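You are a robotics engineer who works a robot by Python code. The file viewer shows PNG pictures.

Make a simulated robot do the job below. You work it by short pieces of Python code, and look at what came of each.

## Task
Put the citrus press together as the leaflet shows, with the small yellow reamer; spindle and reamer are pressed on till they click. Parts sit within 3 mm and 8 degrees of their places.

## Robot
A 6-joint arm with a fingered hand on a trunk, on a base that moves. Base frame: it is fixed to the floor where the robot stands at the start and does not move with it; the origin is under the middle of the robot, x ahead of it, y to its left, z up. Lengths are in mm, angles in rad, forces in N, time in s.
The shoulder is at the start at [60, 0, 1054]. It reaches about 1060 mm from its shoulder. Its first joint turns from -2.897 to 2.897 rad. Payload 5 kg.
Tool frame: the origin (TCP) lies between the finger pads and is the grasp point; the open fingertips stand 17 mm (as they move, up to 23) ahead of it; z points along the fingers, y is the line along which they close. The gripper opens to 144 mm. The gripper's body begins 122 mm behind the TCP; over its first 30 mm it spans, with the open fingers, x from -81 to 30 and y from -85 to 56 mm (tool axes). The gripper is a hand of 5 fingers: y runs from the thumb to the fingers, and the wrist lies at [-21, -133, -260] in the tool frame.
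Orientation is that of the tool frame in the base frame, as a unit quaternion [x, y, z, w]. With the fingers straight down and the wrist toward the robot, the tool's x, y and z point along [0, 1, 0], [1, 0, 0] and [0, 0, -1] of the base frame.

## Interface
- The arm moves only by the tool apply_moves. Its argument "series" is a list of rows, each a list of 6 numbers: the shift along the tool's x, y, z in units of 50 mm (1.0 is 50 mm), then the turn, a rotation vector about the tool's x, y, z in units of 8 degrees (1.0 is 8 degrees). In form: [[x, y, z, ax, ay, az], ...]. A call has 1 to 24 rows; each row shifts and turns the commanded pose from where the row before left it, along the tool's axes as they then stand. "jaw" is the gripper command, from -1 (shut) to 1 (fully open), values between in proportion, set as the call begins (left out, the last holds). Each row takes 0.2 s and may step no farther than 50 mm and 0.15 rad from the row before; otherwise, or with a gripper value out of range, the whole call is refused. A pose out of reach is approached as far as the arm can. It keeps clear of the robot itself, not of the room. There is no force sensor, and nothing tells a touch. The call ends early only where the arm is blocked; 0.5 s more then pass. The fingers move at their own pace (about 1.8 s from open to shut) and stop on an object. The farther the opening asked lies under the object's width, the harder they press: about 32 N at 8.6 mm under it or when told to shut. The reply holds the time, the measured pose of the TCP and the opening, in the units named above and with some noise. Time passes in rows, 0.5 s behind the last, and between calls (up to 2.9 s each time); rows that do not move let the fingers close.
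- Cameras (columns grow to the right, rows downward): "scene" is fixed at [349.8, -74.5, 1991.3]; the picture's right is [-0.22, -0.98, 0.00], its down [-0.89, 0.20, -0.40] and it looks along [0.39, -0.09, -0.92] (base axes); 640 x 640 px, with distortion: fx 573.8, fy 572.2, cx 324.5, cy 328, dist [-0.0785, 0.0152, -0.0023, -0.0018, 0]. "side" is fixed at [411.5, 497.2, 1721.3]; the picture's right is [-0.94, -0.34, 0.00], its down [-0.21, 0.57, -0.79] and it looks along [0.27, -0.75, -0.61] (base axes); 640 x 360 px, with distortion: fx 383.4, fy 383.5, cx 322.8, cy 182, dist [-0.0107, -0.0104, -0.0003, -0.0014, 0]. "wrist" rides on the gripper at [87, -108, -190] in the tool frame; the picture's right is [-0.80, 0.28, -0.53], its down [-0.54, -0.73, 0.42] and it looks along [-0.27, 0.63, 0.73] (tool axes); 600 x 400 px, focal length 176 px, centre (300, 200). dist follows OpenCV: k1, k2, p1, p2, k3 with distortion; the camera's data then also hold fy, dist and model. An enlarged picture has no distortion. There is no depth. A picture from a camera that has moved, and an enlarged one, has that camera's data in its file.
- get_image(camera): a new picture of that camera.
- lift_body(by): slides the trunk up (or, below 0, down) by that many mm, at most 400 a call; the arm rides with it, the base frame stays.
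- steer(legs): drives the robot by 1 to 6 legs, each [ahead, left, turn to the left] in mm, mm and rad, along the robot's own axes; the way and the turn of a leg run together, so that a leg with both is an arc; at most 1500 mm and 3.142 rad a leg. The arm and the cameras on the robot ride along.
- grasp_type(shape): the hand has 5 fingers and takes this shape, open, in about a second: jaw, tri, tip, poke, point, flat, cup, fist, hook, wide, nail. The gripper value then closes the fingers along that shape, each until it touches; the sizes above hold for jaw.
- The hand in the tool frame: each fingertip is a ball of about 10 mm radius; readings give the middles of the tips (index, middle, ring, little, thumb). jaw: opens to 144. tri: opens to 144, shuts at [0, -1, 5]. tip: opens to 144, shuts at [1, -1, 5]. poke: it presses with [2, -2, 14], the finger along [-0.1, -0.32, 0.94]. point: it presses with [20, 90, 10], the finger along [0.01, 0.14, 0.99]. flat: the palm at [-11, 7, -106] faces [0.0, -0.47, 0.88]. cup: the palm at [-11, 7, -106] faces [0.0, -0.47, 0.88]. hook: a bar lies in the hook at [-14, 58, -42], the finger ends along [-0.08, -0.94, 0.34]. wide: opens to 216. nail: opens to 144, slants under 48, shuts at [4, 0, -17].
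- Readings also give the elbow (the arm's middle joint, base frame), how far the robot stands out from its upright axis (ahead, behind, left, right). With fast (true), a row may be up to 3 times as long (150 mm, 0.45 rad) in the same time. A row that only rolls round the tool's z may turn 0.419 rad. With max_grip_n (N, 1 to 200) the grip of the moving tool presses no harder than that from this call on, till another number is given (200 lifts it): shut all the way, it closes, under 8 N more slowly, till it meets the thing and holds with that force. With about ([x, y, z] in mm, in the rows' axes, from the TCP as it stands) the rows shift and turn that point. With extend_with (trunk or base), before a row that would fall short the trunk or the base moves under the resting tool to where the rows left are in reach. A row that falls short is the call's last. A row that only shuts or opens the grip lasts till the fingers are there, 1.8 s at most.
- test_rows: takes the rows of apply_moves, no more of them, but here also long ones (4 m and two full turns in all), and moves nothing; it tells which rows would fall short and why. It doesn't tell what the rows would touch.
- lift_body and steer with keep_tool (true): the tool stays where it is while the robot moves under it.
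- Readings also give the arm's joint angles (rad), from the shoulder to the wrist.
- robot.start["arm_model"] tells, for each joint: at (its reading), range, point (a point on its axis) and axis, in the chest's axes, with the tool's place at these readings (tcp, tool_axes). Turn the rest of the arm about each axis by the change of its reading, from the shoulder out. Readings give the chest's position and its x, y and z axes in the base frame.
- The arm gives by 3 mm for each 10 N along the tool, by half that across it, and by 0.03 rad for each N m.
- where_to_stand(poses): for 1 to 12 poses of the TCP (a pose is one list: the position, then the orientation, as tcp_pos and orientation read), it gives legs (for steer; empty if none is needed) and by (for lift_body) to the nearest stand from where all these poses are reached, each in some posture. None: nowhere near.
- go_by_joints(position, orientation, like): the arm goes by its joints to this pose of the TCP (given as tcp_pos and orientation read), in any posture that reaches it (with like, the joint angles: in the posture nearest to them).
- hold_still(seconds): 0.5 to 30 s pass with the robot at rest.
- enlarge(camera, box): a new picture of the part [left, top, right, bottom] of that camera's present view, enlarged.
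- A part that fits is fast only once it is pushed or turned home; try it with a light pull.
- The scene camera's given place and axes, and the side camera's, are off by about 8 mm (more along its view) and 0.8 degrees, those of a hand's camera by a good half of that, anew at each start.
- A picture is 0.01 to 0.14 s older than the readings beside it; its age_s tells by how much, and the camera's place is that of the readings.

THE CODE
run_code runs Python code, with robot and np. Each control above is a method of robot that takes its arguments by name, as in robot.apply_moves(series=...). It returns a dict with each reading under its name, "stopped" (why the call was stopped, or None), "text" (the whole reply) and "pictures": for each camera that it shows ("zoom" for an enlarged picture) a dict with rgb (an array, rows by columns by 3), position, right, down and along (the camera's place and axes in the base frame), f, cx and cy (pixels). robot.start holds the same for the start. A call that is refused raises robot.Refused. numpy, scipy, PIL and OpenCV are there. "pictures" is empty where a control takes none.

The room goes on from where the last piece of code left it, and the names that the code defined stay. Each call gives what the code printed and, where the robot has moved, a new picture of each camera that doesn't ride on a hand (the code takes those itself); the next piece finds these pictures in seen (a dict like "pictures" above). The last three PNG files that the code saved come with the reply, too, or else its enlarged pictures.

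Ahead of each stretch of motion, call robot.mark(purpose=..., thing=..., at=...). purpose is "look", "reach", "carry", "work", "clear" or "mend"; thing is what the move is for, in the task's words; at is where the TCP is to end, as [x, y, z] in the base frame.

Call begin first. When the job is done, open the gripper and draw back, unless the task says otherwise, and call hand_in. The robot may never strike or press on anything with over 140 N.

Request:
begin()

```text
The code runs in /workdir/runs/start0.
time_s: 0.0
tcp_pos: [274.9, -264.4, 1129.5]
orientation: [0.707, 0.707, 0.0, -0.001]
opening: 143.7
shape: jaw
fingertips: [[9.3, 80.1, 4.7], [-16.3, 81.8, 5.9], [-38.9, 82.7, 0.1], [-60.2, 80.5, -26.3], [0.4, -83.3, 3.0]]
joint angles: [1.293, -0.436, 0.0, 2.107, 0.173, 1.58, -1.874]
elbow: [30.3, 107.1, 1391.7]
trunk travel left (down, up): [-463.0, 127.0]
robot x, y, heading: [1.8, -2.9, -0.0]
stands out: [383.0, 319.0, 319.0, 354.0]
chest position: [0.5, 0.7, 1053.1]
chest axes: [[1.0, 0.0, 0.0001], [0.0, 1.0, 0.0], [-0.0001, 0.0, 1.0]]
at 0 s; pictures: scene, side
```

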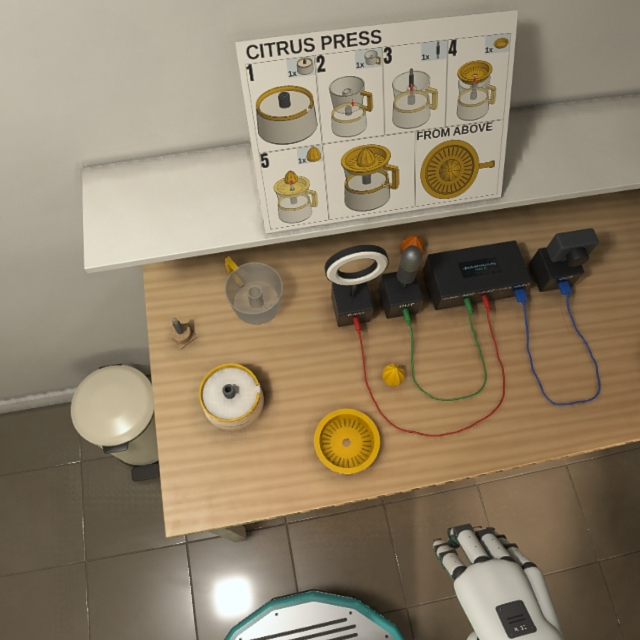

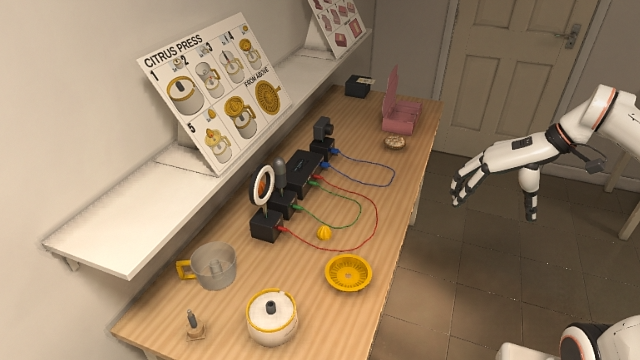

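```python
from PIL import Image
import json
print({k:v for k,v in robot.start.items() if k not in('pictures','text')})
for k,v in robot.start['pictures'].items(): print(k,{a:b for a,b in v.items() if a!='rgb'})
def zoom(cam,box,name):
    r=robot.enlarge(camera=cam,box=box)
    p=r['pictures']['zoom']
    Image.fromarray(p['rgb']).save(name)
    print(name,p['rgb'].shape,{a:b for a,b in p.items() if a!='rgb'})
    return p
z1=zoom('scene',[230,0,530,240],'a.png')
z2=zoom('scene',[240,50,390,150],'b.png')
z3=zoom('scene',[370,25,520,130],'c.png')
```

```text
{'stopped': None, 'time_s': 0.0, 'tcp_pos': [274.9, -264.4, 1129.5], 'orientation': [0.707, 0.707, 0.0, -0.001], 'opening': 143.7, 'shape': 'jaw', 'fingertips': [[9.3, 80.1, 4.7], [-16.3, 81.8, 5.9], [-38.9, 82.7, 0.1], [-60.2, 80.5, -26.3], [0.4, -83.3, 3.0]], 'joint angles': [1.293, -0.436, 0.0, 2.107, 0.173, 1.58, -1.874], 'elbow': [30.3, 107.1, 1391.7], 'trunk travel left (down, up)': [-463.0, 127.0], 'robot x, y, heading': [1.8, -2.9, -0.0], 'stands out': [383.0, 319.0, 319.0, 354.0], 'chest position': [0.5, 0.7, 1053.1], 'chest axes': [[1.0, 0.0, 0.0001], [0.0, 1.0, 0.0], [-0.0001, 0.0, 1.0]], 'arm_model': {'at': [1.29294, -0.43651, 0.0, 2.10679, 0.17209, 1.57952, -1.87413], 'range': [[-2.86234, 2.86234], [-1.46608, 2.05949], [0.0, 0.0], [0.03491, 2.56563], [-2.86234, 2.86234], [-2.86234, 2.86234], [-3.00197, 3.00197]], 'point': [[60.1, 0.0, -171.4], [60.1, 0.0, 0.2], [47.8, 43.2, 96.4], [28.9, 109.7, 337.3], [65.8, -19.6, 363.2], [141.9, -286.6, 335.5], [184.1, -286.6, 279.6]], 'axis': [[-0.0001, 0.0, -1.0], [0.9616, 0.2743, -0.0001], [0.0, 0.0, 0.0], [0.9616, 0.2743, -0.0001], [0.2729, -0.9569, -0.0993], [0.961, -0.2588, 0.0978], [0.6018, 0.0, -0.7987]], 'slides': [False, False, False, False, False, False, False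], 'tcp': [275.2, -265.3, 75.3], 'tool_axes': [[0.0001, 1.0, 0.0001], [1.0, -0.0001, -0.0001], [-0.0001, 0.0001, -1.0]]}}
scene {'position': array([ 349.8,  -74.5, 1991.3]), 'right': array([-0.2158, -0.9764,  0.    ]), 'down': array([-0.8946,  0.1977, -0.4008]), 'along': array([ 0.3914, -0.0865, -0.9162]), 'f': 573.8, 'cx': 324.5, 'cy': 328.0, 'fy': 572.2, 'dist': array([-0.0785,  0.0152, -0.0023, -0.0018,  0.    ]), 'model': 'radial', 'age_s': 0.041}
wrist {'position': array([ 166.2, -178.4, 1319.5]), 'right': array([ 0.2838, -0.7964,  0.534 ]), 'down': array([-0.7261, -0.5423, -0.4228]), 'along': array([ 0.6263, -0.2677, -0.7321]), 'f': 176.0, 'cx': 300.0, 'cy': 200.0, 'age_s': 0.051}
side {'position': array([ 411.5,  497.2, 1721.3]), 'right': array([-0.939, -0.344,  0.   ]), 'down': array([-0.2091,  0.5706, -0.7941]), 'along': array([ 0.2732, -0.7457, -0.6077]), 'f': 383.4, 'cx': 322.8, 'cy': 182.0, 'fy': 383.5, 'dist': array([-0.0107, -0.0104, -0.0003, -0.0014,  0.    ]), 'model': 'radial', 'age_s': 0.051}
a.png (640, 640, 3) {'position': array([ 349.8,  -74.5, 1991.3]), 'right': array([-0.2158, -0.9764,  0.    ]), 'down': array([-0.8946,  0.1977, -0.4008]), 'along': array([ 0.3914, -0.0865, -0.9162]), 'f': 1186.6, 'cx': 199.3, 'cy': 717.6, 'age_s': 0.041}
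b.png (640, 640, 3) {'position': array([ 349.8,  -74.5, 1991.3]), 'right': array([-0.2158, -0.9764,  0.    ]), 'down': array([-0.8946,  0.1977, -0.4008]), 'along': array([ 0.3914, -0.0865, -0.9162]), 'f': 2407.6, 'cx': 359.2, 'cy': 1290.9, 'age_s': 0.041}
c.png (640, 640, 3) {'position': array([ 349.8,  -74.5, 1991.3]), 'right': array([-0.2158, -0.9764,  0.    ]), 'down': array([-0.8946,  0.1977, -0.4008]), 'along': array([ 0.3914, -0.0865, -0.9162]), 'f': 2356.7, 'cx': -189.0, 'cy': 1372.2, 'age_s': 0.041}
at 0 s; pictures: a.png, b.png, c.png
```

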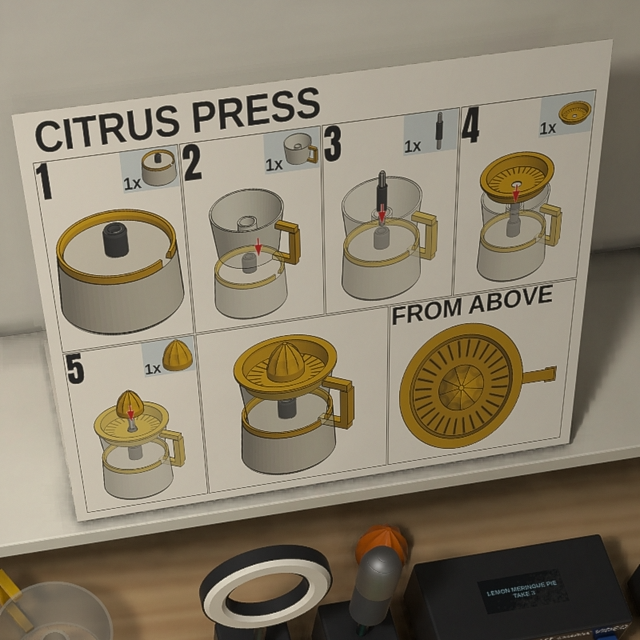

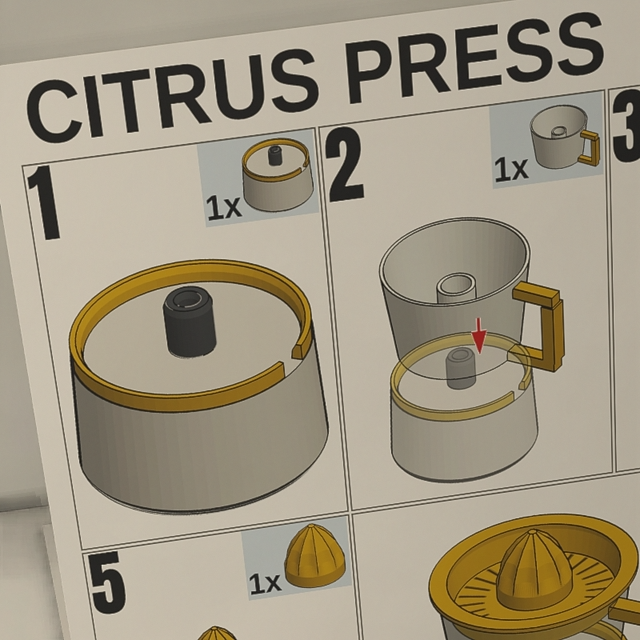

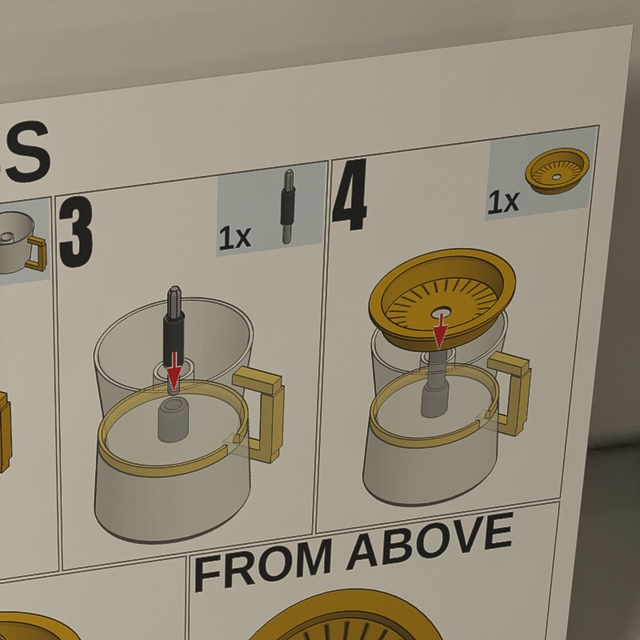

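```python
z4=zoom('scene',[180,345,290,455],'a.png')
z5=zoom('scene',[200,235,310,345],'b.png')
z6=zoom('scene',[130,280,240,390],'c.png')
```

```text
a.png (640, 640, 3) {'position': array([ 349.8,  -74.5, 1991.3]), 'right': array([-0.2158, -0.9764,  0.    ]), 'down': array([-0.8946,  0.1977, -0.4008]), 'along': array([ 0.3914, -0.0865, -0.9162]), 'f': 3291.3, 'cx': 836.7, 'cy': -98.2, 'age_s': 0.041}
b.png (640, 640, 3) {'position': array([ 349.8,  -74.5, 1991.3]), 'right': array([-0.2158, -0.9764,  0.    ]), 'down': array([-0.8946,  0.1977, -0.4008]), 'along': array([ 0.3914, -0.0865, -0.9162]), 'f': 3317.1, 'cx': 722.9, 'cy': 540.6, 'age_s': 0.041}
c.png (640, 640, 3) {'position': array([ 349.8,  -74.5, 1991.3]), 'right': array([-0.2158, -0.9764,  0.    ]), 'down': array([-0.8946,  0.1977, -0.4008]), 'along': array([ 0.3914, -0.0865, -0.9162]), 'f': 3291.3, 'cx': 1125.1, 'cy': 278.1, 'age_s': 0.041}
at 0 s; pictures: a.png, b.png, c.png
```

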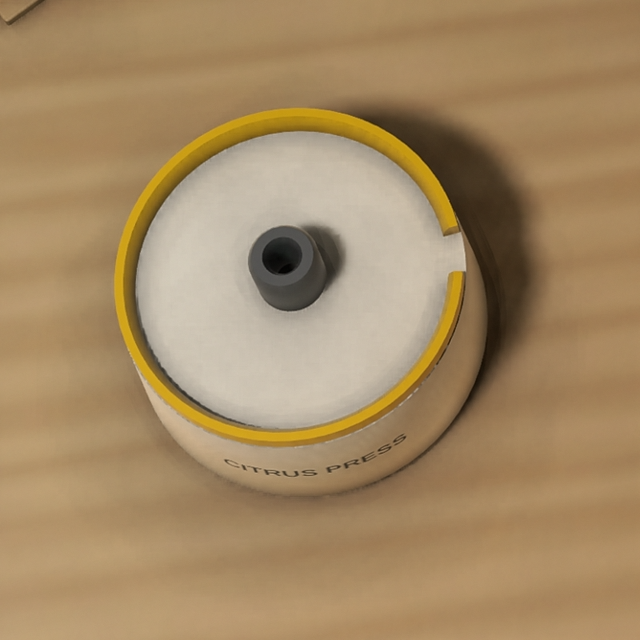

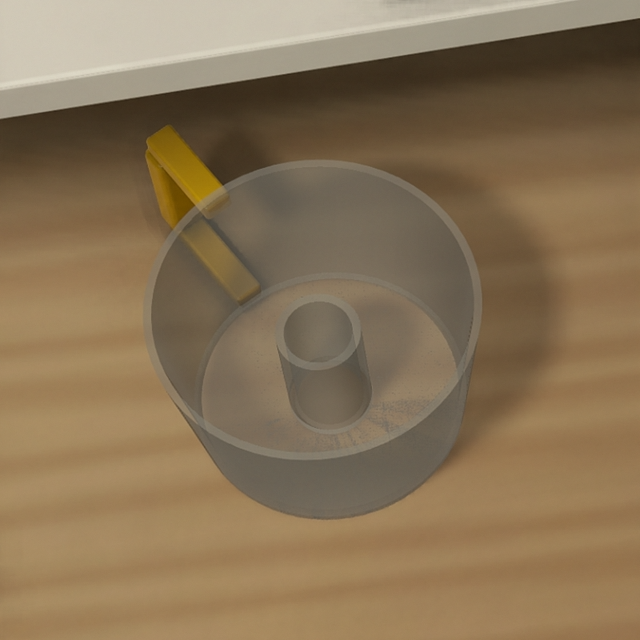

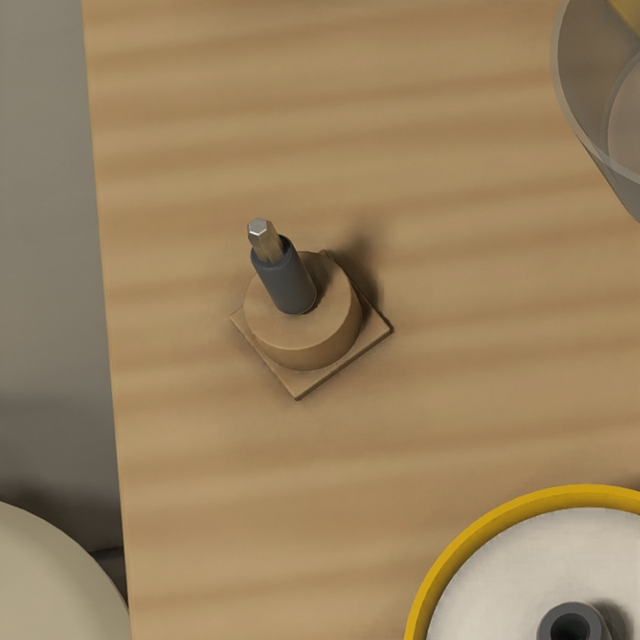

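```python
s4=zoom('side',[230,270,320,360],'a.png')
s5=zoom('side',[165,220,255,310],'b.png')
s6=zoom('side',[160,290,230,360],'c.png')
```

```text
a.png (358, 640, 3) {'position': array([ 411.5,  497.2, 1721.3]), 'right': array([-0.939, -0.344,  0.   ]), 'down': array([-0.2091,  0.5706, -0.7941]), 'along': array([ 0.2732, -0.7457, -0.6077]), 'f': 1517.4, 'cx': 509.2, 'cy': -348.6, 'age_s': 0.051}
b.png (358, 640, 3) {'position': array([ 411.5,  497.2, 1721.3]), 'right': array([-0.939, -0.344,  0.   ]), 'down': array([-0.2091,  0.5706, -0.7941]), 'along': array([ 0.2732, -0.7457, -0.6077]), 'f': 1520.2, 'cx': 767.7, 'cy': -150.9, 'age_s': 0.051}
c.png (358, 640, 3) {'position': array([ 411.5,  497.2, 1721.3]), 'right': array([-0.939, -0.344,  0.   ]), 'down': array([-0.2091,  0.5706, -0.7941]), 'along': array([ 0.2732, -0.7457, -0.6077]), 'f': 1943.4, 'cx': 969.3, 'cy': -548.3, 'age_s': 0.051}
at 0 s; pictures: a.png, b.png, c.png
```

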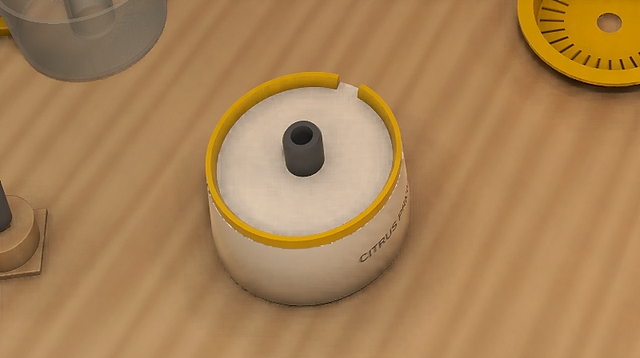

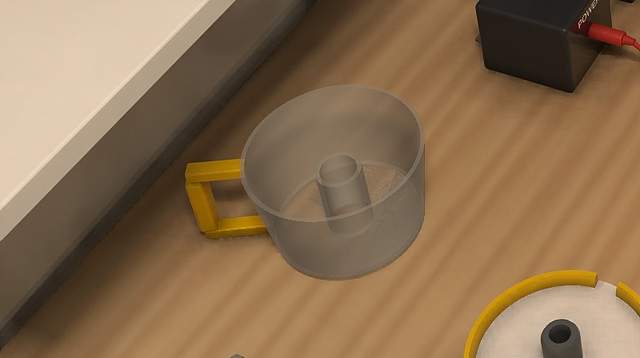

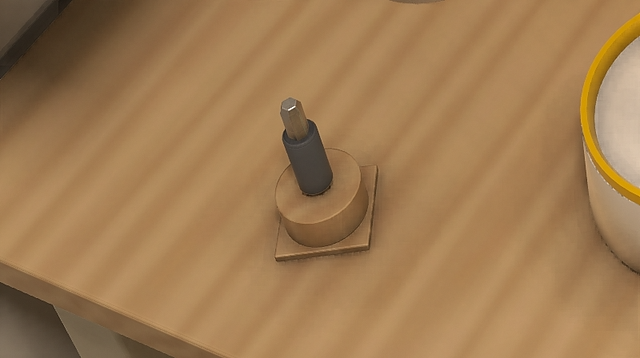

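```python
z7=zoom('scene',[300,355,420,480],'a.png')
s7=zoom('side',[300,210,390,300],'b.png')
z8=zoom('scene',[260,130,420,230],'c.png')
```

```text
a.png (640, 640, 3) {'position': array([ 349.8,  -74.5, 1991.3]), 'right': array([-0.2158, -0.9764,  0.    ]), 'down': array([-0.8946,  0.1977, -0.4008]), 'along': array([ 0.3914, -0.0865, -0.9162]), 'f': 2893.1, 'cx': 138.5, 'cy': -136.6, 'age_s': 0.041}
b.png (358, 640, 3) {'position': array([ 411.5,  497.2, 1721.3]), 'right': array([-0.939, -0.344,  0.   ]), 'down': array([-0.2091,  0.5706, -0.7941]), 'along': array([ 0.2732, -0.7457, -0.6077]), 'f': 1523.0, 'cx': 231.3, 'cy': -111.4, 'age_s': 0.051}
c.png (640, 640, 3) {'position': array([ 349.8,  -74.5, 1991.3]), 'right': array([-0.2158, -0.9764,  0.    ]), 'down': array([-0.8946,  0.1977, -0.4008]), 'along': array([ 0.3914, -0.0865, -0.9162]), 'f': 2273.1, 'cx': 257.0, 'cy': 911.7, 'age_s': 0.041}
at 0 s; pictures: a.png, b.png, c.png
```

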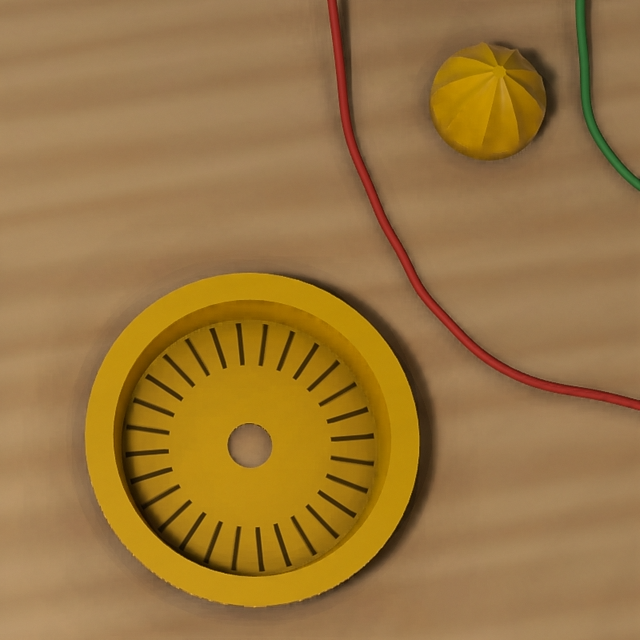

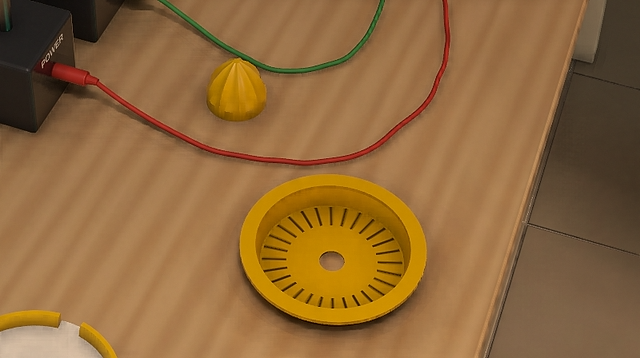

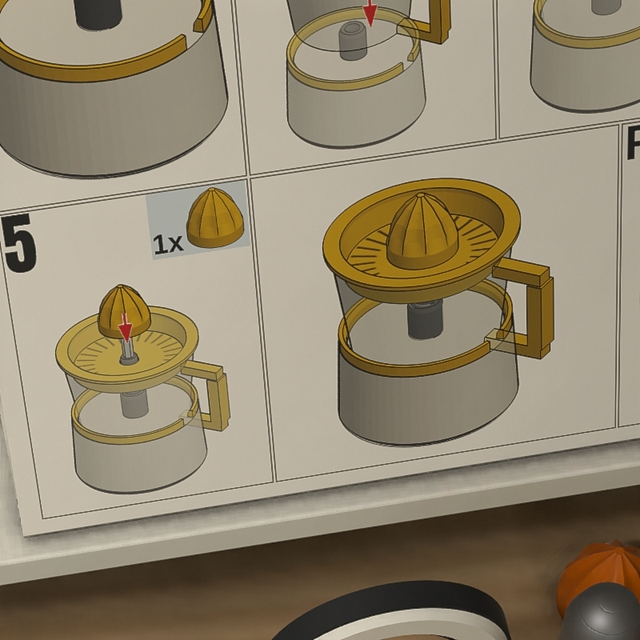

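```python
import cv2
from scipy.spatial.transform import Rotation as Rot
from scipy.optimize import least_squares
np.set_printoptions(precision=2,suppress=True,linewidth=150)
def Rm(p): return np.array([p['right'],p['down'],p['along']])
def ray(p,uv):
    d=np.array([(uv[0]-p['cx'])/p['f'],(uv[1]-p['cy'])/p.get('fy',p['f']),1.0])
    if 'dist' in p:
        K=np.array([[p['f'],0,p['cx']],[0,p['fy'],p['cy']],[0,0,1]])
        d[:2]=cv2.undistortPoints(np.array([[uv]],float),K,np.array(p['dist'])).ravel()
    d=Rm(p).T@d
    return np.array(p['position'],float),d/np.linalg.norm(d)
def tri(*obs):
    A=np.zeros((3,3));b=np.zeros(3);L=[]
    for p,uv in obs:
        o,d=ray(p,uv);M=np.eye(3)-np.outer(d,d);A+=M;b+=M@o;L.append((M,o))
    X=np.linalg.solve(A,b)
    return X,[round(float(np.linalg.norm(M@(X-o))),2) for M,o in L]
def onz(p,uv,z):
    o,d=ray(p,uv);return o+d*(z-o[2])/d[2]
print('hub top',tri((z4,(281,255)),(s4,(302,134))))
print('jug tube top',tri((z5,(319,332)),(s5,(340,168))))
print('jug rim',tri((z5,(313,310)),(s5,(332,153))))
print('spindle top',tri((z6,(259,226)),(s6,(290,104))))
print('stand corner',tri((z6,(297,401)),(s6,(369,249))))
print('strainer hole',tri((z7,(250,445)),(s7,(332,261))))
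print('reamer top',tri((z7,(499,71)),(s7,(238,60))))
print('notch',tri((z4,(455,251)),(s4,(348,90))))
w=robot.get_image(camera='wrist')['pictures']['wrist']
Image.fromarray(w['rgb']).save('a.png')
h1=zoom('scene',[420,490,570,640],'b.png')
h2=zoom('side',[435,120,595,240],'c.png')
```

```text
hub top (array([710.84,  33.65, 950.16]), [0.82, 0.82])
jug tube top (array([920.97, -50.34, 919.9 ]), [1.14, 1.14])
jug rim (array([923.43, -49.94, 934.07]), [1.83, 1.83])
spindle top (array([877.37, 116.34, 953.91]), [0.38, 0.38])
stand corner (array([847.73, 126.54, 867.63]), [0.37, 0.37])
strainer hole (array([ 579.66, -169.37,  871.14]), [1.43, 1.43])
reamer top (array([ 695.01, -296.29,  911.01]), [1.8, 1.8])
notch (array([708.6 , -21.31, 923.46]), [0.66, 0.66])
b.png (640, 640, 3) {'position': array([ 349.8,  -74.5, 1991.3]), 'right': array([-0.22, -0.98,  0.  ]), 'down': array([-0.89,  0.2 , -0.4 ]), 'along': array([ 0.39, -0.09, -0.92]), 'f': 2257.4, 'cx': -375.1, 'cy': -646.6, 'age_s': 0.041}
c.png (358, 640, 3) {'position': array([ 411.5,  497.2, 1721.3]), 'right': array([-0.94, -0.34,  0.  ]), 'down': array([-0.21,  0.57, -0.79]), 'along': array([ 0.27, -0.75, -0.61]), 'f': 1132.6, 'cx': -253.1, 'cy': 184.9, 'age_s': 0.051}
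at 0 s; pictures: a.png, b.png, c.png
```

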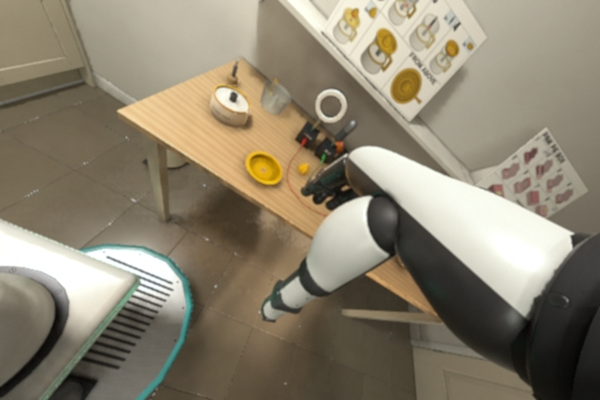

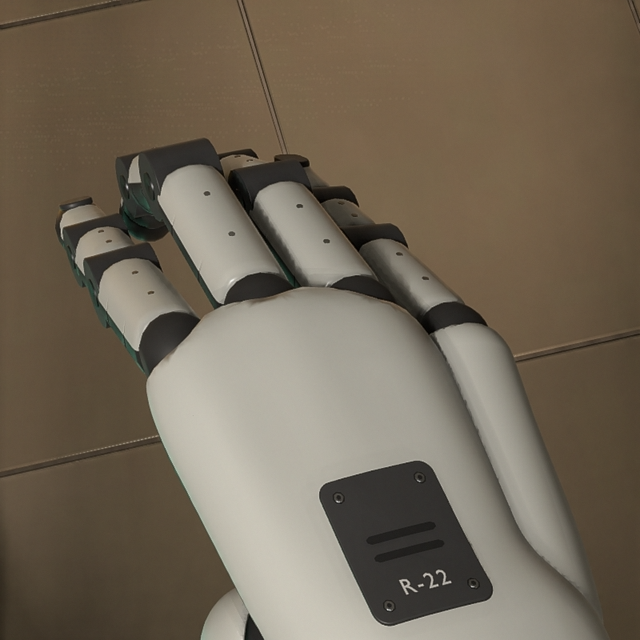

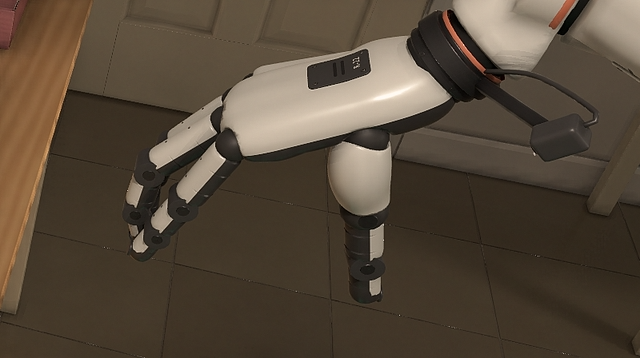

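```python
S=robot.start['pictures']['scene'];D=robot.start['pictures']['side']
a=zoom('scene',[60,140,200,280],'a.png')
b=zoom('side',[20,170,200,300],'b.png')
c=zoom('scene',[310,220,450,360],'c.png')
```

```text
a.png (640, 640, 3) {'position': array([ 349.8,  -74.5, 1991.3]), 'right': array([-0.22, -0.98,  0.  ]), 'down': array([-0.89,  0.2 , -0.4 ]), 'along': array([ 0.39, -0.09, -0.92]), 'f': 2533.0, 'cx': 1191.0, 'cy': 850.5, 'age_s': 0.041}
b.png (358, 640, 3) {'position': array([ 411.5,  497.2, 1721.3]), 'right': array([-0.94, -0.34,  0.  ]), 'down': array([-0.21,  0.57, -0.79]), 'along': array([ 0.27, -0.75, -0.61]), 'f': 1045.7, 'cx': 904.4, 'cy': 32.6, 'age_s': 0.051}
c.png (640, 640, 3) {'position': array([ 349.8,  -74.5, 1991.3]), 'right': array([-0.22, -0.98,  0.  ]), 'down': array([-0.89,  0.2 , -0.4 ]), 'along': array([ 0.39, -0.09, -0.92]), 'f': 2601.5, 'cx': 66.2, 'cy': 493.6, 'age_s': 0.041}
at 0 s; pictures: a.png, b.png, c.png
```

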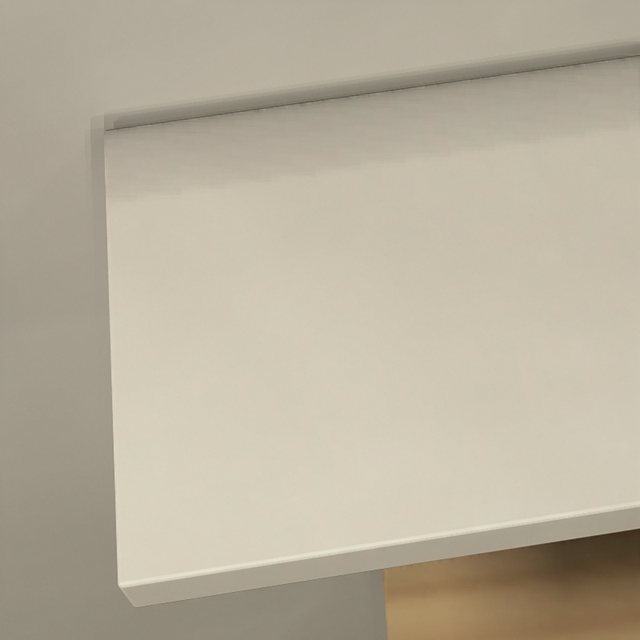

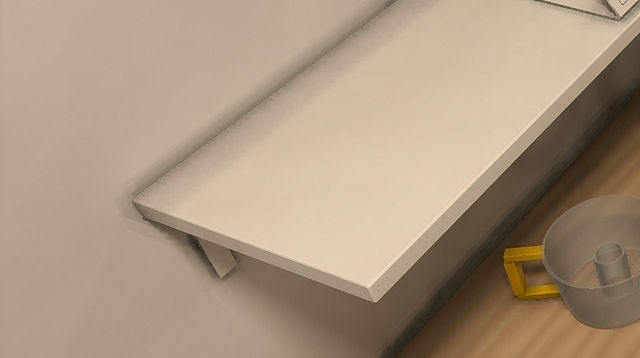

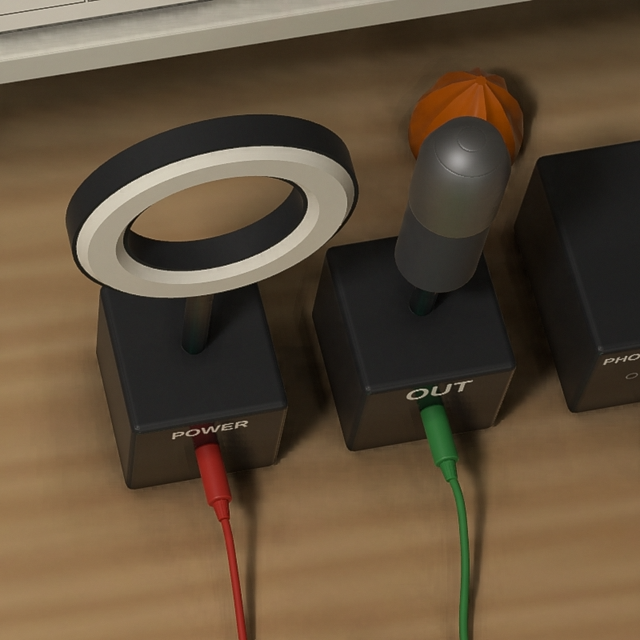

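```python
X,e=tri((a,(119,585)),(b,(370,288)));print('shelf front corner top',X,e)
print('shelf front corner bottom',tri((a,(134,606)),(b,(376,302))))
print('shelf back',tri((a,(105,130)),(b,(132,198))))
print('shelf edge',onz(a,(639,505),X[2]),onz(S,(639,185),X[2]))
for uv in [(165,537),(639,440),(143,266),(400,492)]: print('table',onz(S,uv,863))
print('ring top',tri((S,(356,247)),(D,(267,166))))
print('ring centre',tri((S,(357,266)),(D,(263,186))))
print('mic top',tri((S,(412,252)),(D,(279,158))))
print('lamp box corner',onz(c,(127,488),863),onz(c,(279,462),863))
for uv in [(365,380),(385,420),(430,435),(414,385),(430,397)]: print('cable',onz(S,uv,865))
print('leaflet corners',tri((S,(236,41)),(D,(137,59))),tri((S,(266,233)),(D,(219,176))))
s9=zoom('side',[220,130,340,250],'a.png')
```

```text
shelf front corner top [ 882.58  208.3  1183.38] [0.02, 0.02]
shelf front corner bottom (array([ 882.36,  208.5 , 1169.23]), [0.54, 0.54])
shelf back (array([1093.7 ,  203.46, 1184.41]), [0.91, 0.91])
shelf edge [ 875.38   18.63 1183.38] [ 845.27 -758.78 1183.38]
table [476.3  203.84 863.  ]
table [ 449.64 -751.5   863.  ]
table [1070.67  187.76  863.  ]
table [ 463.02 -248.44  863.  ]
ring top (array([ 847.94, -242.63, 1133.02]), [6.5, 6.5])
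ring centre (array([ 865.22, -250.7 , 1049.37]), [1.35, 1.35])
mic top (array([ 857.38, -350.83, 1082.24]), [3.99, 3.99])
lamp box corner [ 828.42 -209.78  863.  ] [ 825.98 -283.45  863.  ]
cable [ 698.17 -237.12  865.  ]
cable [ 607.04 -255.91  865.  ]
cable [ 557.42 -335.87  865.  ]
cable [ 665.54 -333.19  865.  ]
cable [ 633.45 -358.21  865.  ]
leaflet corners (array([1033.18, -100.28, 1443.34]), [3.02, 3.02]) (array([ 882.72,  -92.76, 1189.6 ]), [2.07, 2.07])
a.png (358, 640, 3) {'position': array([ 411.5,  497.2, 1721.3]), 'right': array([-0.94, -0.34,  0.  ]), 'down': array([-0.21,  0.57, -0.79]), 'along': array([ 0.27, -0.75, -0.61]), 'f': 1144.4, 'cx': 447.6, 'cy': 155.2, 'age_s': 0.051}
at 0 s; pictures: a.png
```

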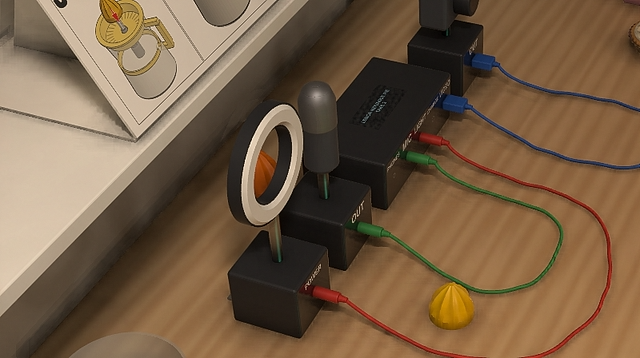

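```python
def zc(cam,c,name=None,w=107):
    # 6x zoom centred at native pixel c
    W,H={'scene':(640,640),'side':(640,360),'wrist':(600,400)}[cam]
    h=w*H/W
    l=min(max(c[0]-w/2,0),W-w);t=min(max(c[1]-h/2,0),H-h)
    p=robot.enlarge(camera=cam,box=[int(round(l)),int(round(t)),int(round(l+w)),int(round(t+h))])['pictures']['zoom']
    p['cam']=cam
    if name: Image.fromarray(p['rgb']).save(name)
    return p
for p_,c_ in [(z4,'scene'),(z5,'scene'),(z6,'scene'),(z7,'scene'),(s4,'side'),(s5,'side'),(s6,'side'),(s7,'side'),(a,'scene'),(b,'side'),(c,'scene'),(s9,'side'),(h1,'scene'),(h2,'side'),(S,'scene'),(D,'side'),(w,'wrist')]: p_['cam']=c_
def crop(p,c,r,k):
    im=Image.fromarray(p['rgb']).crop((c[0]-r,c[1]-r,c[0]+r,c[1]+r)).resize((2*r*k,2*r*k),Image.BICUBIC);return im
p0s=zc('scene',(515,600),'a.png');p0d=zc('side',(522,146),'b.png')
crop(z4,(285,265),60,5).save('c.png')
print({k:v for k,v in p0s.items() if k!='rgb'},{k:v for k,v in p0d.items() if k!='rgb'})
r=robot.get_image(camera='scene');print({k:v for k,v in r.items() if k!='pictures'})
```

```text
{'position': array([ 349.8,  -74.5, 1991.3]), 'right': array([-0.22, -0.98,  0.  ]), 'down': array([-0.89,  0.2 , -0.4 ]), 'along': array([ 0.39, -0.09, -0.92]), 'f': 3123.7, 'cx': -754.2, 'cy': -1139.8, 'age_s': 0.041, 'cam': 'scene'} {'position': array([ 411.5,  497.2, 1721.3]), 'right': array([-0.94, -0.34,  0.  ]), 'down': array([-0.21,  0.57, -0.79]), 'along': array([ 0.27, -0.75, -0.61]), 'f': 2227.7, 'cx': -846.5, 'cy': 389.8, 'age_s': 0.051, 'cam': 'side'}
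{'stopped': None, 'text': 'taken', 'taken': ''}
at 0 s; pictures: a.png, b.png, c.png
```

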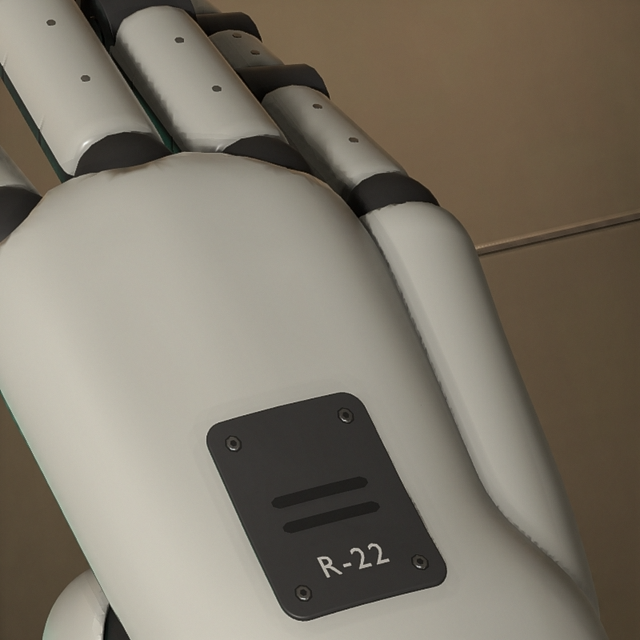

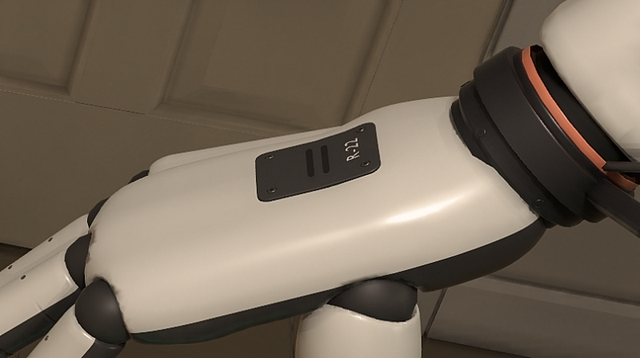

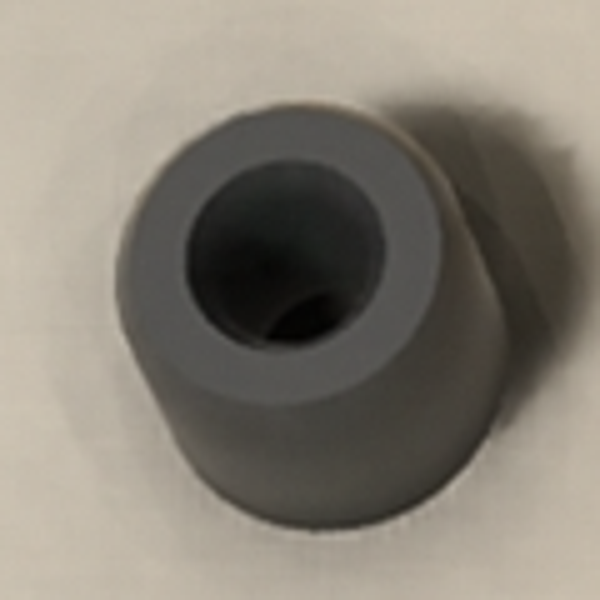

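```python
from scipy import ndimage as ndi
CAL={'scene':np.zeros(6),'side':np.zeros(6),'wrist':np.zeros(6)}
def campose(p,cal=None):
    cal=CAL if cal is None else cal
    k=cal[p['cam']];R=Rm(p);U,_,Vt=np.linalg.svd(R);R=U@Vt
    # correction in the camera's own axes
    return Rot.from_rotvec(k[:3]).as_matrix()@R, np.array(p['position'],float)+R.T@k[3:]
def proj(p,X,cal=None):
    R,o=campose(p,cal);Y=(np.atleast_2d(X)-o)@R.T
    x=Y[:,0]/Y[:,2];y=Y[:,1]/Y[:,2]
    if 'dist' in p:
        k1,k2,p1,p2,k3=p['dist'];r2=x*x+y*y;g=1+k1*r2+k2*r2**2+k3*r2**3
        x,y=x*g+2*p1*x*y+p2*(r2+2*x*x),y*g+p1*(r2+2*y*y)+2*p2*x*y
    # array indices: pixel centres at integers
    return np.stack([p['f']*x+p['cx']-0.5,p.get('fy',p['f'])*y+p['cy']-0.5],1)
def rays(p,uv,cal=None):
    uv=np.atleast_2d(np.array(uv,float))+0.5
    d=np.stack([(uv[:,0]-p['cx'])/p['f'],(uv[:,1]-p['cy'])/p.get('fy',p['f']),np.ones(len(uv))],1)
    if 'dist' in p:
        K=np.array([[p['f'],0,p['cx']],[0,p['fy'],p['cy']],[0,0,1]])
        d[:,:2]=cv2.undistortPoints(uv[:,None,:],K,np.array(p['dist']))[:,0]
    R,o=campose(p,cal);d=d@R
    return o,d/np.linalg.norm(d,axis=1)[:,None]
def ray(p,uv):
    o,d=rays(p,uv);return o,d[0]
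def circ(c,r,n=(0,0,1),a0=0,a1=360,N=120):
    n=np.array(n,float);n/=np.linalg.norm(n);u=np.array([1.,0,0]);u-=n*(u@n);u/=np.linalg.norm(u);v=np.cross(n,u)
    t=np.radians(np.linspace(a0,a1,N))
    return np.array(c)+r*(np.cos(t)[:,None]*u+np.sin(t)[:,None]*v)
def edges(p,P3,rng=4,sig=0.8,thr=2.0,pol=None):
    uv=proj(p,P3);t=np.gradient(uv,axis=0);t/=np.linalg.norm(t,axis=1)[:,None];n=np.stack([t[:,1],-t[:,0]],1)
    if np.mean(np.sum(n*(uv-uv.mean(0)),1))<0:n=-n
    im=ndi.gaussian_filter(p['rgb'].astype(float),(sig,sig,0));H,W=im.shape[:2]
    s=np.arange(-rng-1,rng+1.01,0.25);out=[]
    for q,nn,tt in zip(uv,n,t):
        if not(rng+3<q[0]<W-rng-3 and rng+3<q[1]<H-rng-3):continue
        pr=0
        for dt in(-1.5,0,1.5):
            pts=q+dt*tt+s[:,None]*nn
            pr=pr+np.stack([ndi.map_coordinates(im[:,:,k],[pts[:,1],pts[:,0]],order=1) for k in range(3)],1)/3
        G=(pr[8:]-pr[:-8])/2
        g=np.linalg.norm(G,axis=1) if pol is None else G@np.array(pol,float)/np.linalg.norm(pol)
        i=np.argmax(g)
        if i<2 or i>len(g)-3 or g[i]<thr:continue
        den=g[i-2]-2*g[i]+g[i+2];dl=0.5*(g[i-2]-g[i+2])/den*2 if den<0 else 0
        out.append(q+(s[4:-4][i]+0.25*dl)*nn)
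    return np.array(out).reshape(-1,2)
def cres(p,E,c,r,n=(0,0,1),cal=None):
    n=np.array(n,float);n/=np.linalg.norm(n)
    o,d=rays(p,E,cal);X=o+d*(((np.array(c)-o)@n)/(d@n))[:,None]
    v=X-c;rr=np.linalg.norm(v,axis=1);u=v/rr[:,None];tg=np.cross(n,u)
    m=np.cross(tg,d);m/=np.linalg.norm(m,axis=1)[:,None]
    return (rr-r)*np.abs(np.sum(m*u,1))   # mm across the ray
def fitc(views,c,r,rngs=(6,3,2),fixr=False,fixz=False,n=(0,0,1),tilt=False,pol=None,thr=2.0):
    c=np.array(c,float);n=np.array(n,float)
    for rg in rngs:
        Es=[]
        for v in views:
            p=v[0];arcs=v[1] if len(v)>1 else [(0,360)]
            Es.append(np.vstack([edges(p,circ(c,r,n,a0,a1,max(6,int((a1-a0)/3))),rg,pol=pol,thr=thr) for a0,a1 in arcs]))
        def un(x): return np.array([x[0],x[1],c[2] if fixz else x[2]]),(r if fixr else x[3]),(np.array([x[4],x[5],1]) if tilt else n)
        def f(x):
            cc,rr,nn=un(x);return np.concatenate([cres(v[0],E,cc,rr,nn) for v,E in zip(views,Es) if len(E)])
        s=least_squares(f,[*c,r,n[0]/n[2],n[1]/n[2]],loss='cauchy',f_scale=0.25);c,r,n=un(s.x)
    return dict(c=c,r=r,n=n/np.linalg.norm(n),E=[(v[0],E) for v,E in zip(views,Es)],med=float(np.median(np.abs(s.fun))),cnt=[len(E) for E in Es])
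def over(p,curves=(),pts=(),k=1,box=None):
    im=cv2.resize(p['rgb'],None,fx=k,fy=k,interpolation=cv2.INTER_CUBIC).copy()
    cols=[(255,0,0),(0,255,0),(0,128,255),(255,0,255),(0,255,255),(255,255,255)]
    for i,C in enumerate(curves):
        for q in (proj(p,C)+0.5)*k-0.5:
            if np.all(np.abs(q)<1e4): cv2.circle(im,(int(round(q[0])),int(round(q[1]))),0 if len(np.atleast_2d(C))>12 else 2,cols[i%6],-1)
    for q in pts: cv2.circle(im,(int(round((q[0]+.5)*k-.5)),int(round((q[1]+.5)*k-.5))),1,(0,0,255),-1)
    if box is not None: im=im[int(box[1]*k):int(box[3]*k),int(box[0]*k):int(box[2]*k)]
    return Image.fromarray(im)
def mont(ims,name):
    W=sum(i.width for i in ims);H=max(i.height for i in ims);M=Image.new('RGB',(W,H));x=0
    for i in ims:M.paste(i,(x,0));x+=i.width
    M.save(name)
def zat(cam,X,name=None,w=107):
    base={'scene':S,'side':D}.get(cam)
    if base is None:
        base=robot.get_image(camera='wrist')['pictures']['wrist'];base['cam']='wrist'
    return zc(cam,proj(base,X)[0],name,w)
Bs,Bd=zat('scene',[711,34,915]),zat('side',[711,34,910])
Js,Jd=zat('scene',[935,-45,900]),zat('side',[935,-45,900])
Ts,Td=zat('scene',[580,-169,880]),zat('side',[580,-169,880])
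Ps,Pd=zat('scene',[877,116,910]),zat('side',[877,116,910])
Rs,Rd=zat('scene',[695,-296,885]),zat('side',[695,-296,885])
mont([Image.fromarray(x['rgb']) for x in(Bs,Bd)],'a.png');mont([Image.fromarray(x['rgb']) for x in(Js,Jd)],'b.png');mont([Image.fromarray(x['rgb']) for x in(Ts,Td)],'c.png')
```

```text
at 0 s; pictures: a.png, b.png, c.png
```

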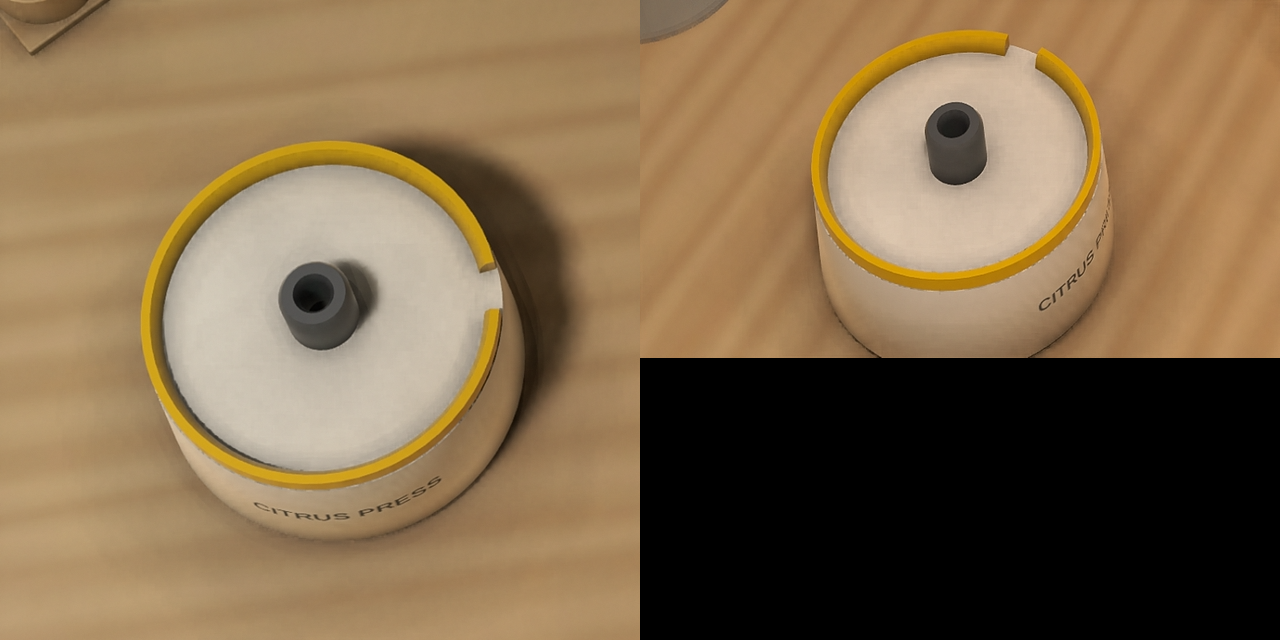

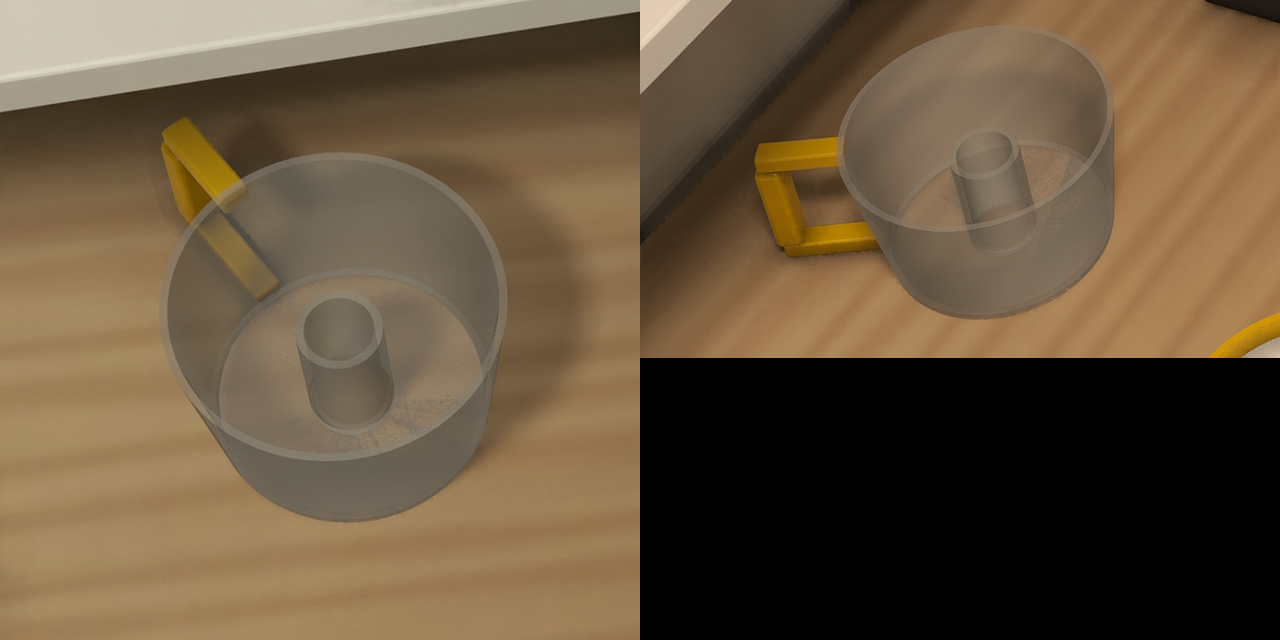

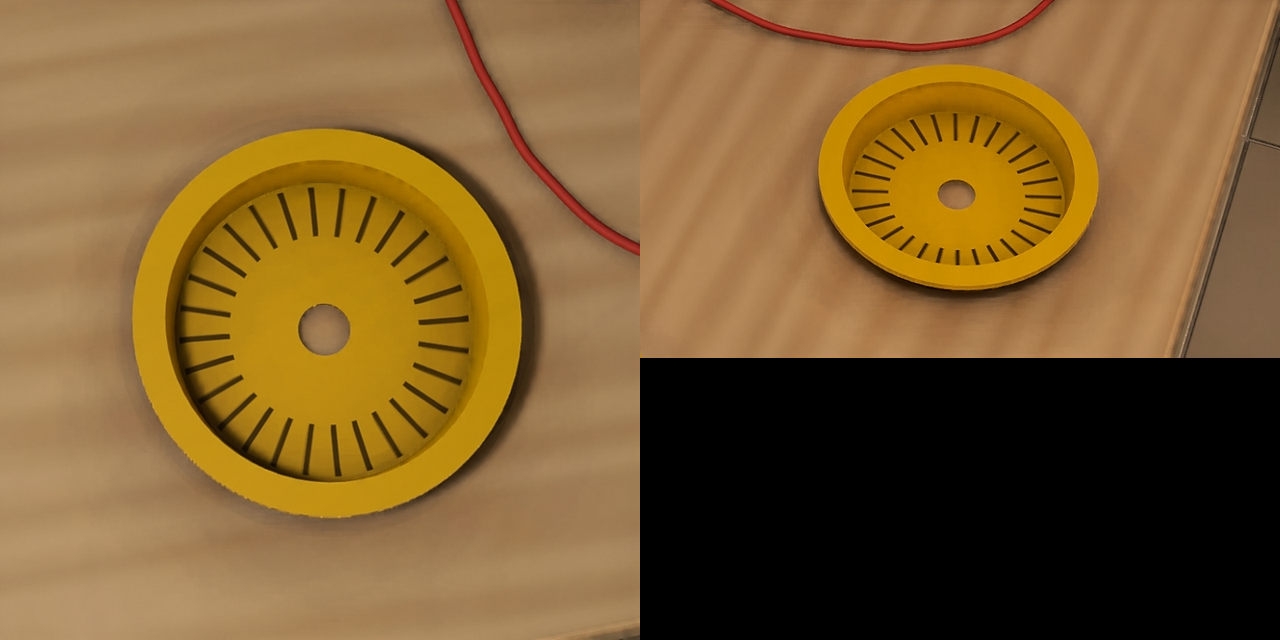

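```python
def seed(p,pts,z):
    X=np.array([onz(p,q,z) for q in pts]);A=np.c_[2*X[:,:2],np.ones(len(X))];s=np.linalg.lstsq(A,(X[:,:2]**2).sum(1),rcond=None)[0]
    return np.array([s[0],s[1],z]),np.sqrt(s[2]+s[0]**2+s[1]**2)
def one(p,pts,z,arcs=[(0,360)],rngs=(3,2,2),pol=None):
    c,r=seed(p,pts,z);return fitc([(p,arcs)],c,r,rngs,fixz=True,pol=pol,thr=1.0)
def sd(pts): return [(x-640,y) for x,y in pts]
C={}
C['hubhole']=[one(Bs,[(292,294),(333,292),(313,273),(312,312)],950,pol=(1,1,1)),one(Bd,sd([(936,122),(970,122),(953,108),(953,137)]),950,pol=(1,1,1))]
C['basefloor']=[one(Bs,[(164,320),(330,165),(320,470),(483,320),(420,193)],921,pol=(0,0,-1)),one(Bd,sd([(829,170),(970,53),(1087,150),(880,84)]),921,arcs=[(180,360),(0,30)],pol=(0,0,-1))]
C['baserim']=[one(Bs,[(141,320),(330,141),(455,195),(185,200)],929,arcs=[(-70,100)],pol=(0,0,1)),one(Bd,sd([(812,170),(975,31),(1101,140),(880,59)]),929,arcs=[(210,360),(0,30)],pol=(0,0,1))]
C['jugrim']=[one(Js,[(160,315),(340,153),(507,300),(330,461)],934,pol=(-1,-1,-1)),one(Jd,sd([(838,148),(1000,26),(1113,108),(955,231)]),934,pol=(-1,-1,-1))]
C['tube']=[one(Js,[(297,332),(383,328),(340,291),(340,368)],920,pol=(-1,-1,-1)),one(Jd,sd([(951,157),(1020,151),(987,128),(983,180)]),920,pol=(-1,-1,-1))]
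C['flange']=[one(Ts,[(132,325),(325,128),(521,320),(180,200)],888,arcs=[(-110,110)],pol=(0,0,1)),one(Td,sd([(818,168),(958,65),(1098,180),(1050,98)]),888,arcs=[(200,360),(0,20)],pol=(0,0,1))]
C['flangein']=[one(Ts,[(166,325),(325,160),(489,320),(325,482)],888,pol=(1,1,0)),one(Td,sd([(842,168),(958,82),(1074,180),(958,265)]),888,pol=(1,1,0))]
C['shole']=[one(Ts,[(298,329),(350,329),(324,304),(324,355)],868,pol=(0,0,-1)),one(Td,sd([(938,194),(975,194),(956,180),(956,209)]),868,pol=(0,0,-1))]
for k,v in C.items(): print(k,[(f['c'],round(f['r'],2),round(f['med'],2),f['cnt']) for f in v])
def shw(keys,name):
    mont([over(C[keys[0]][i]['E'][0][0],[circ(C[k][i]['c'],C[k][i]['r'],N=200) for k in keys],np.vstack([C[k][i]['E'][0][1] for k in keys])) for i in(0,1)],name)
shw(['hubhole','basefloor','baserim'],'a.png');shw(['jugrim','tube'],'b.png');shw(['flange','flangein','shole'],'c.png')
```

```text
hubhole [(array([709.56,  33.32, 950.  ]), np.float64(6.52), 0.03, [120]), (array([711.58,  34.39, 950.  ]), np.float64(6.53), 0.01, [120])]
basefloor [(array([711.34,  34.26, 921.  ]), np.float64(52.51), 0.13, [96]), (array([713.32,  31.86, 921.  ]), np.float64(52.72), 0.03, [68])]
baserim [(array([711.54,  34.64, 929.  ]), np.float64(57.55), 0.05, [56]), (array([713.24,  32.01, 929.  ]), np.float64(58.18), 0.05, [56])]
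jugrim [(array([922.65, -50.2 , 934.  ]), np.float64(60.81), 0.18, [104]), (array([926.57, -52.96, 934.  ]), np.float64(60.92), 0.06, [108])]
tube [(array([919.72, -50.2 , 920.  ]), np.float64(15.49), 0.05, [110]), (array([922.88, -49.05, 920.  ]), np.float64(15.49), 0.06, [103])]
flange [(array([ 578.36, -169.22,  888.  ]), np.float64(63.4), 0.1, [72]), (array([ 581.32, -169.98,  888.  ]), np.float64(63.89), 0.05, [59])]
flangein [(array([ 578.2 , -169.53,  888.  ]), np.float64(53.18), 0.07, [120]), (array([ 581.32, -170.01,  888.  ]), np.float64(53.41), 0.04, [120])]
shole [(array([ 578.4 , -170.03,  868.  ]), np.float64(8.45), 0.12, [104]), (array([ 581.62, -170.95,  868.  ]), np.float64(8.27), 0.05, [117])]
at 0 s; pictures: a.png, b.png, c.png
```

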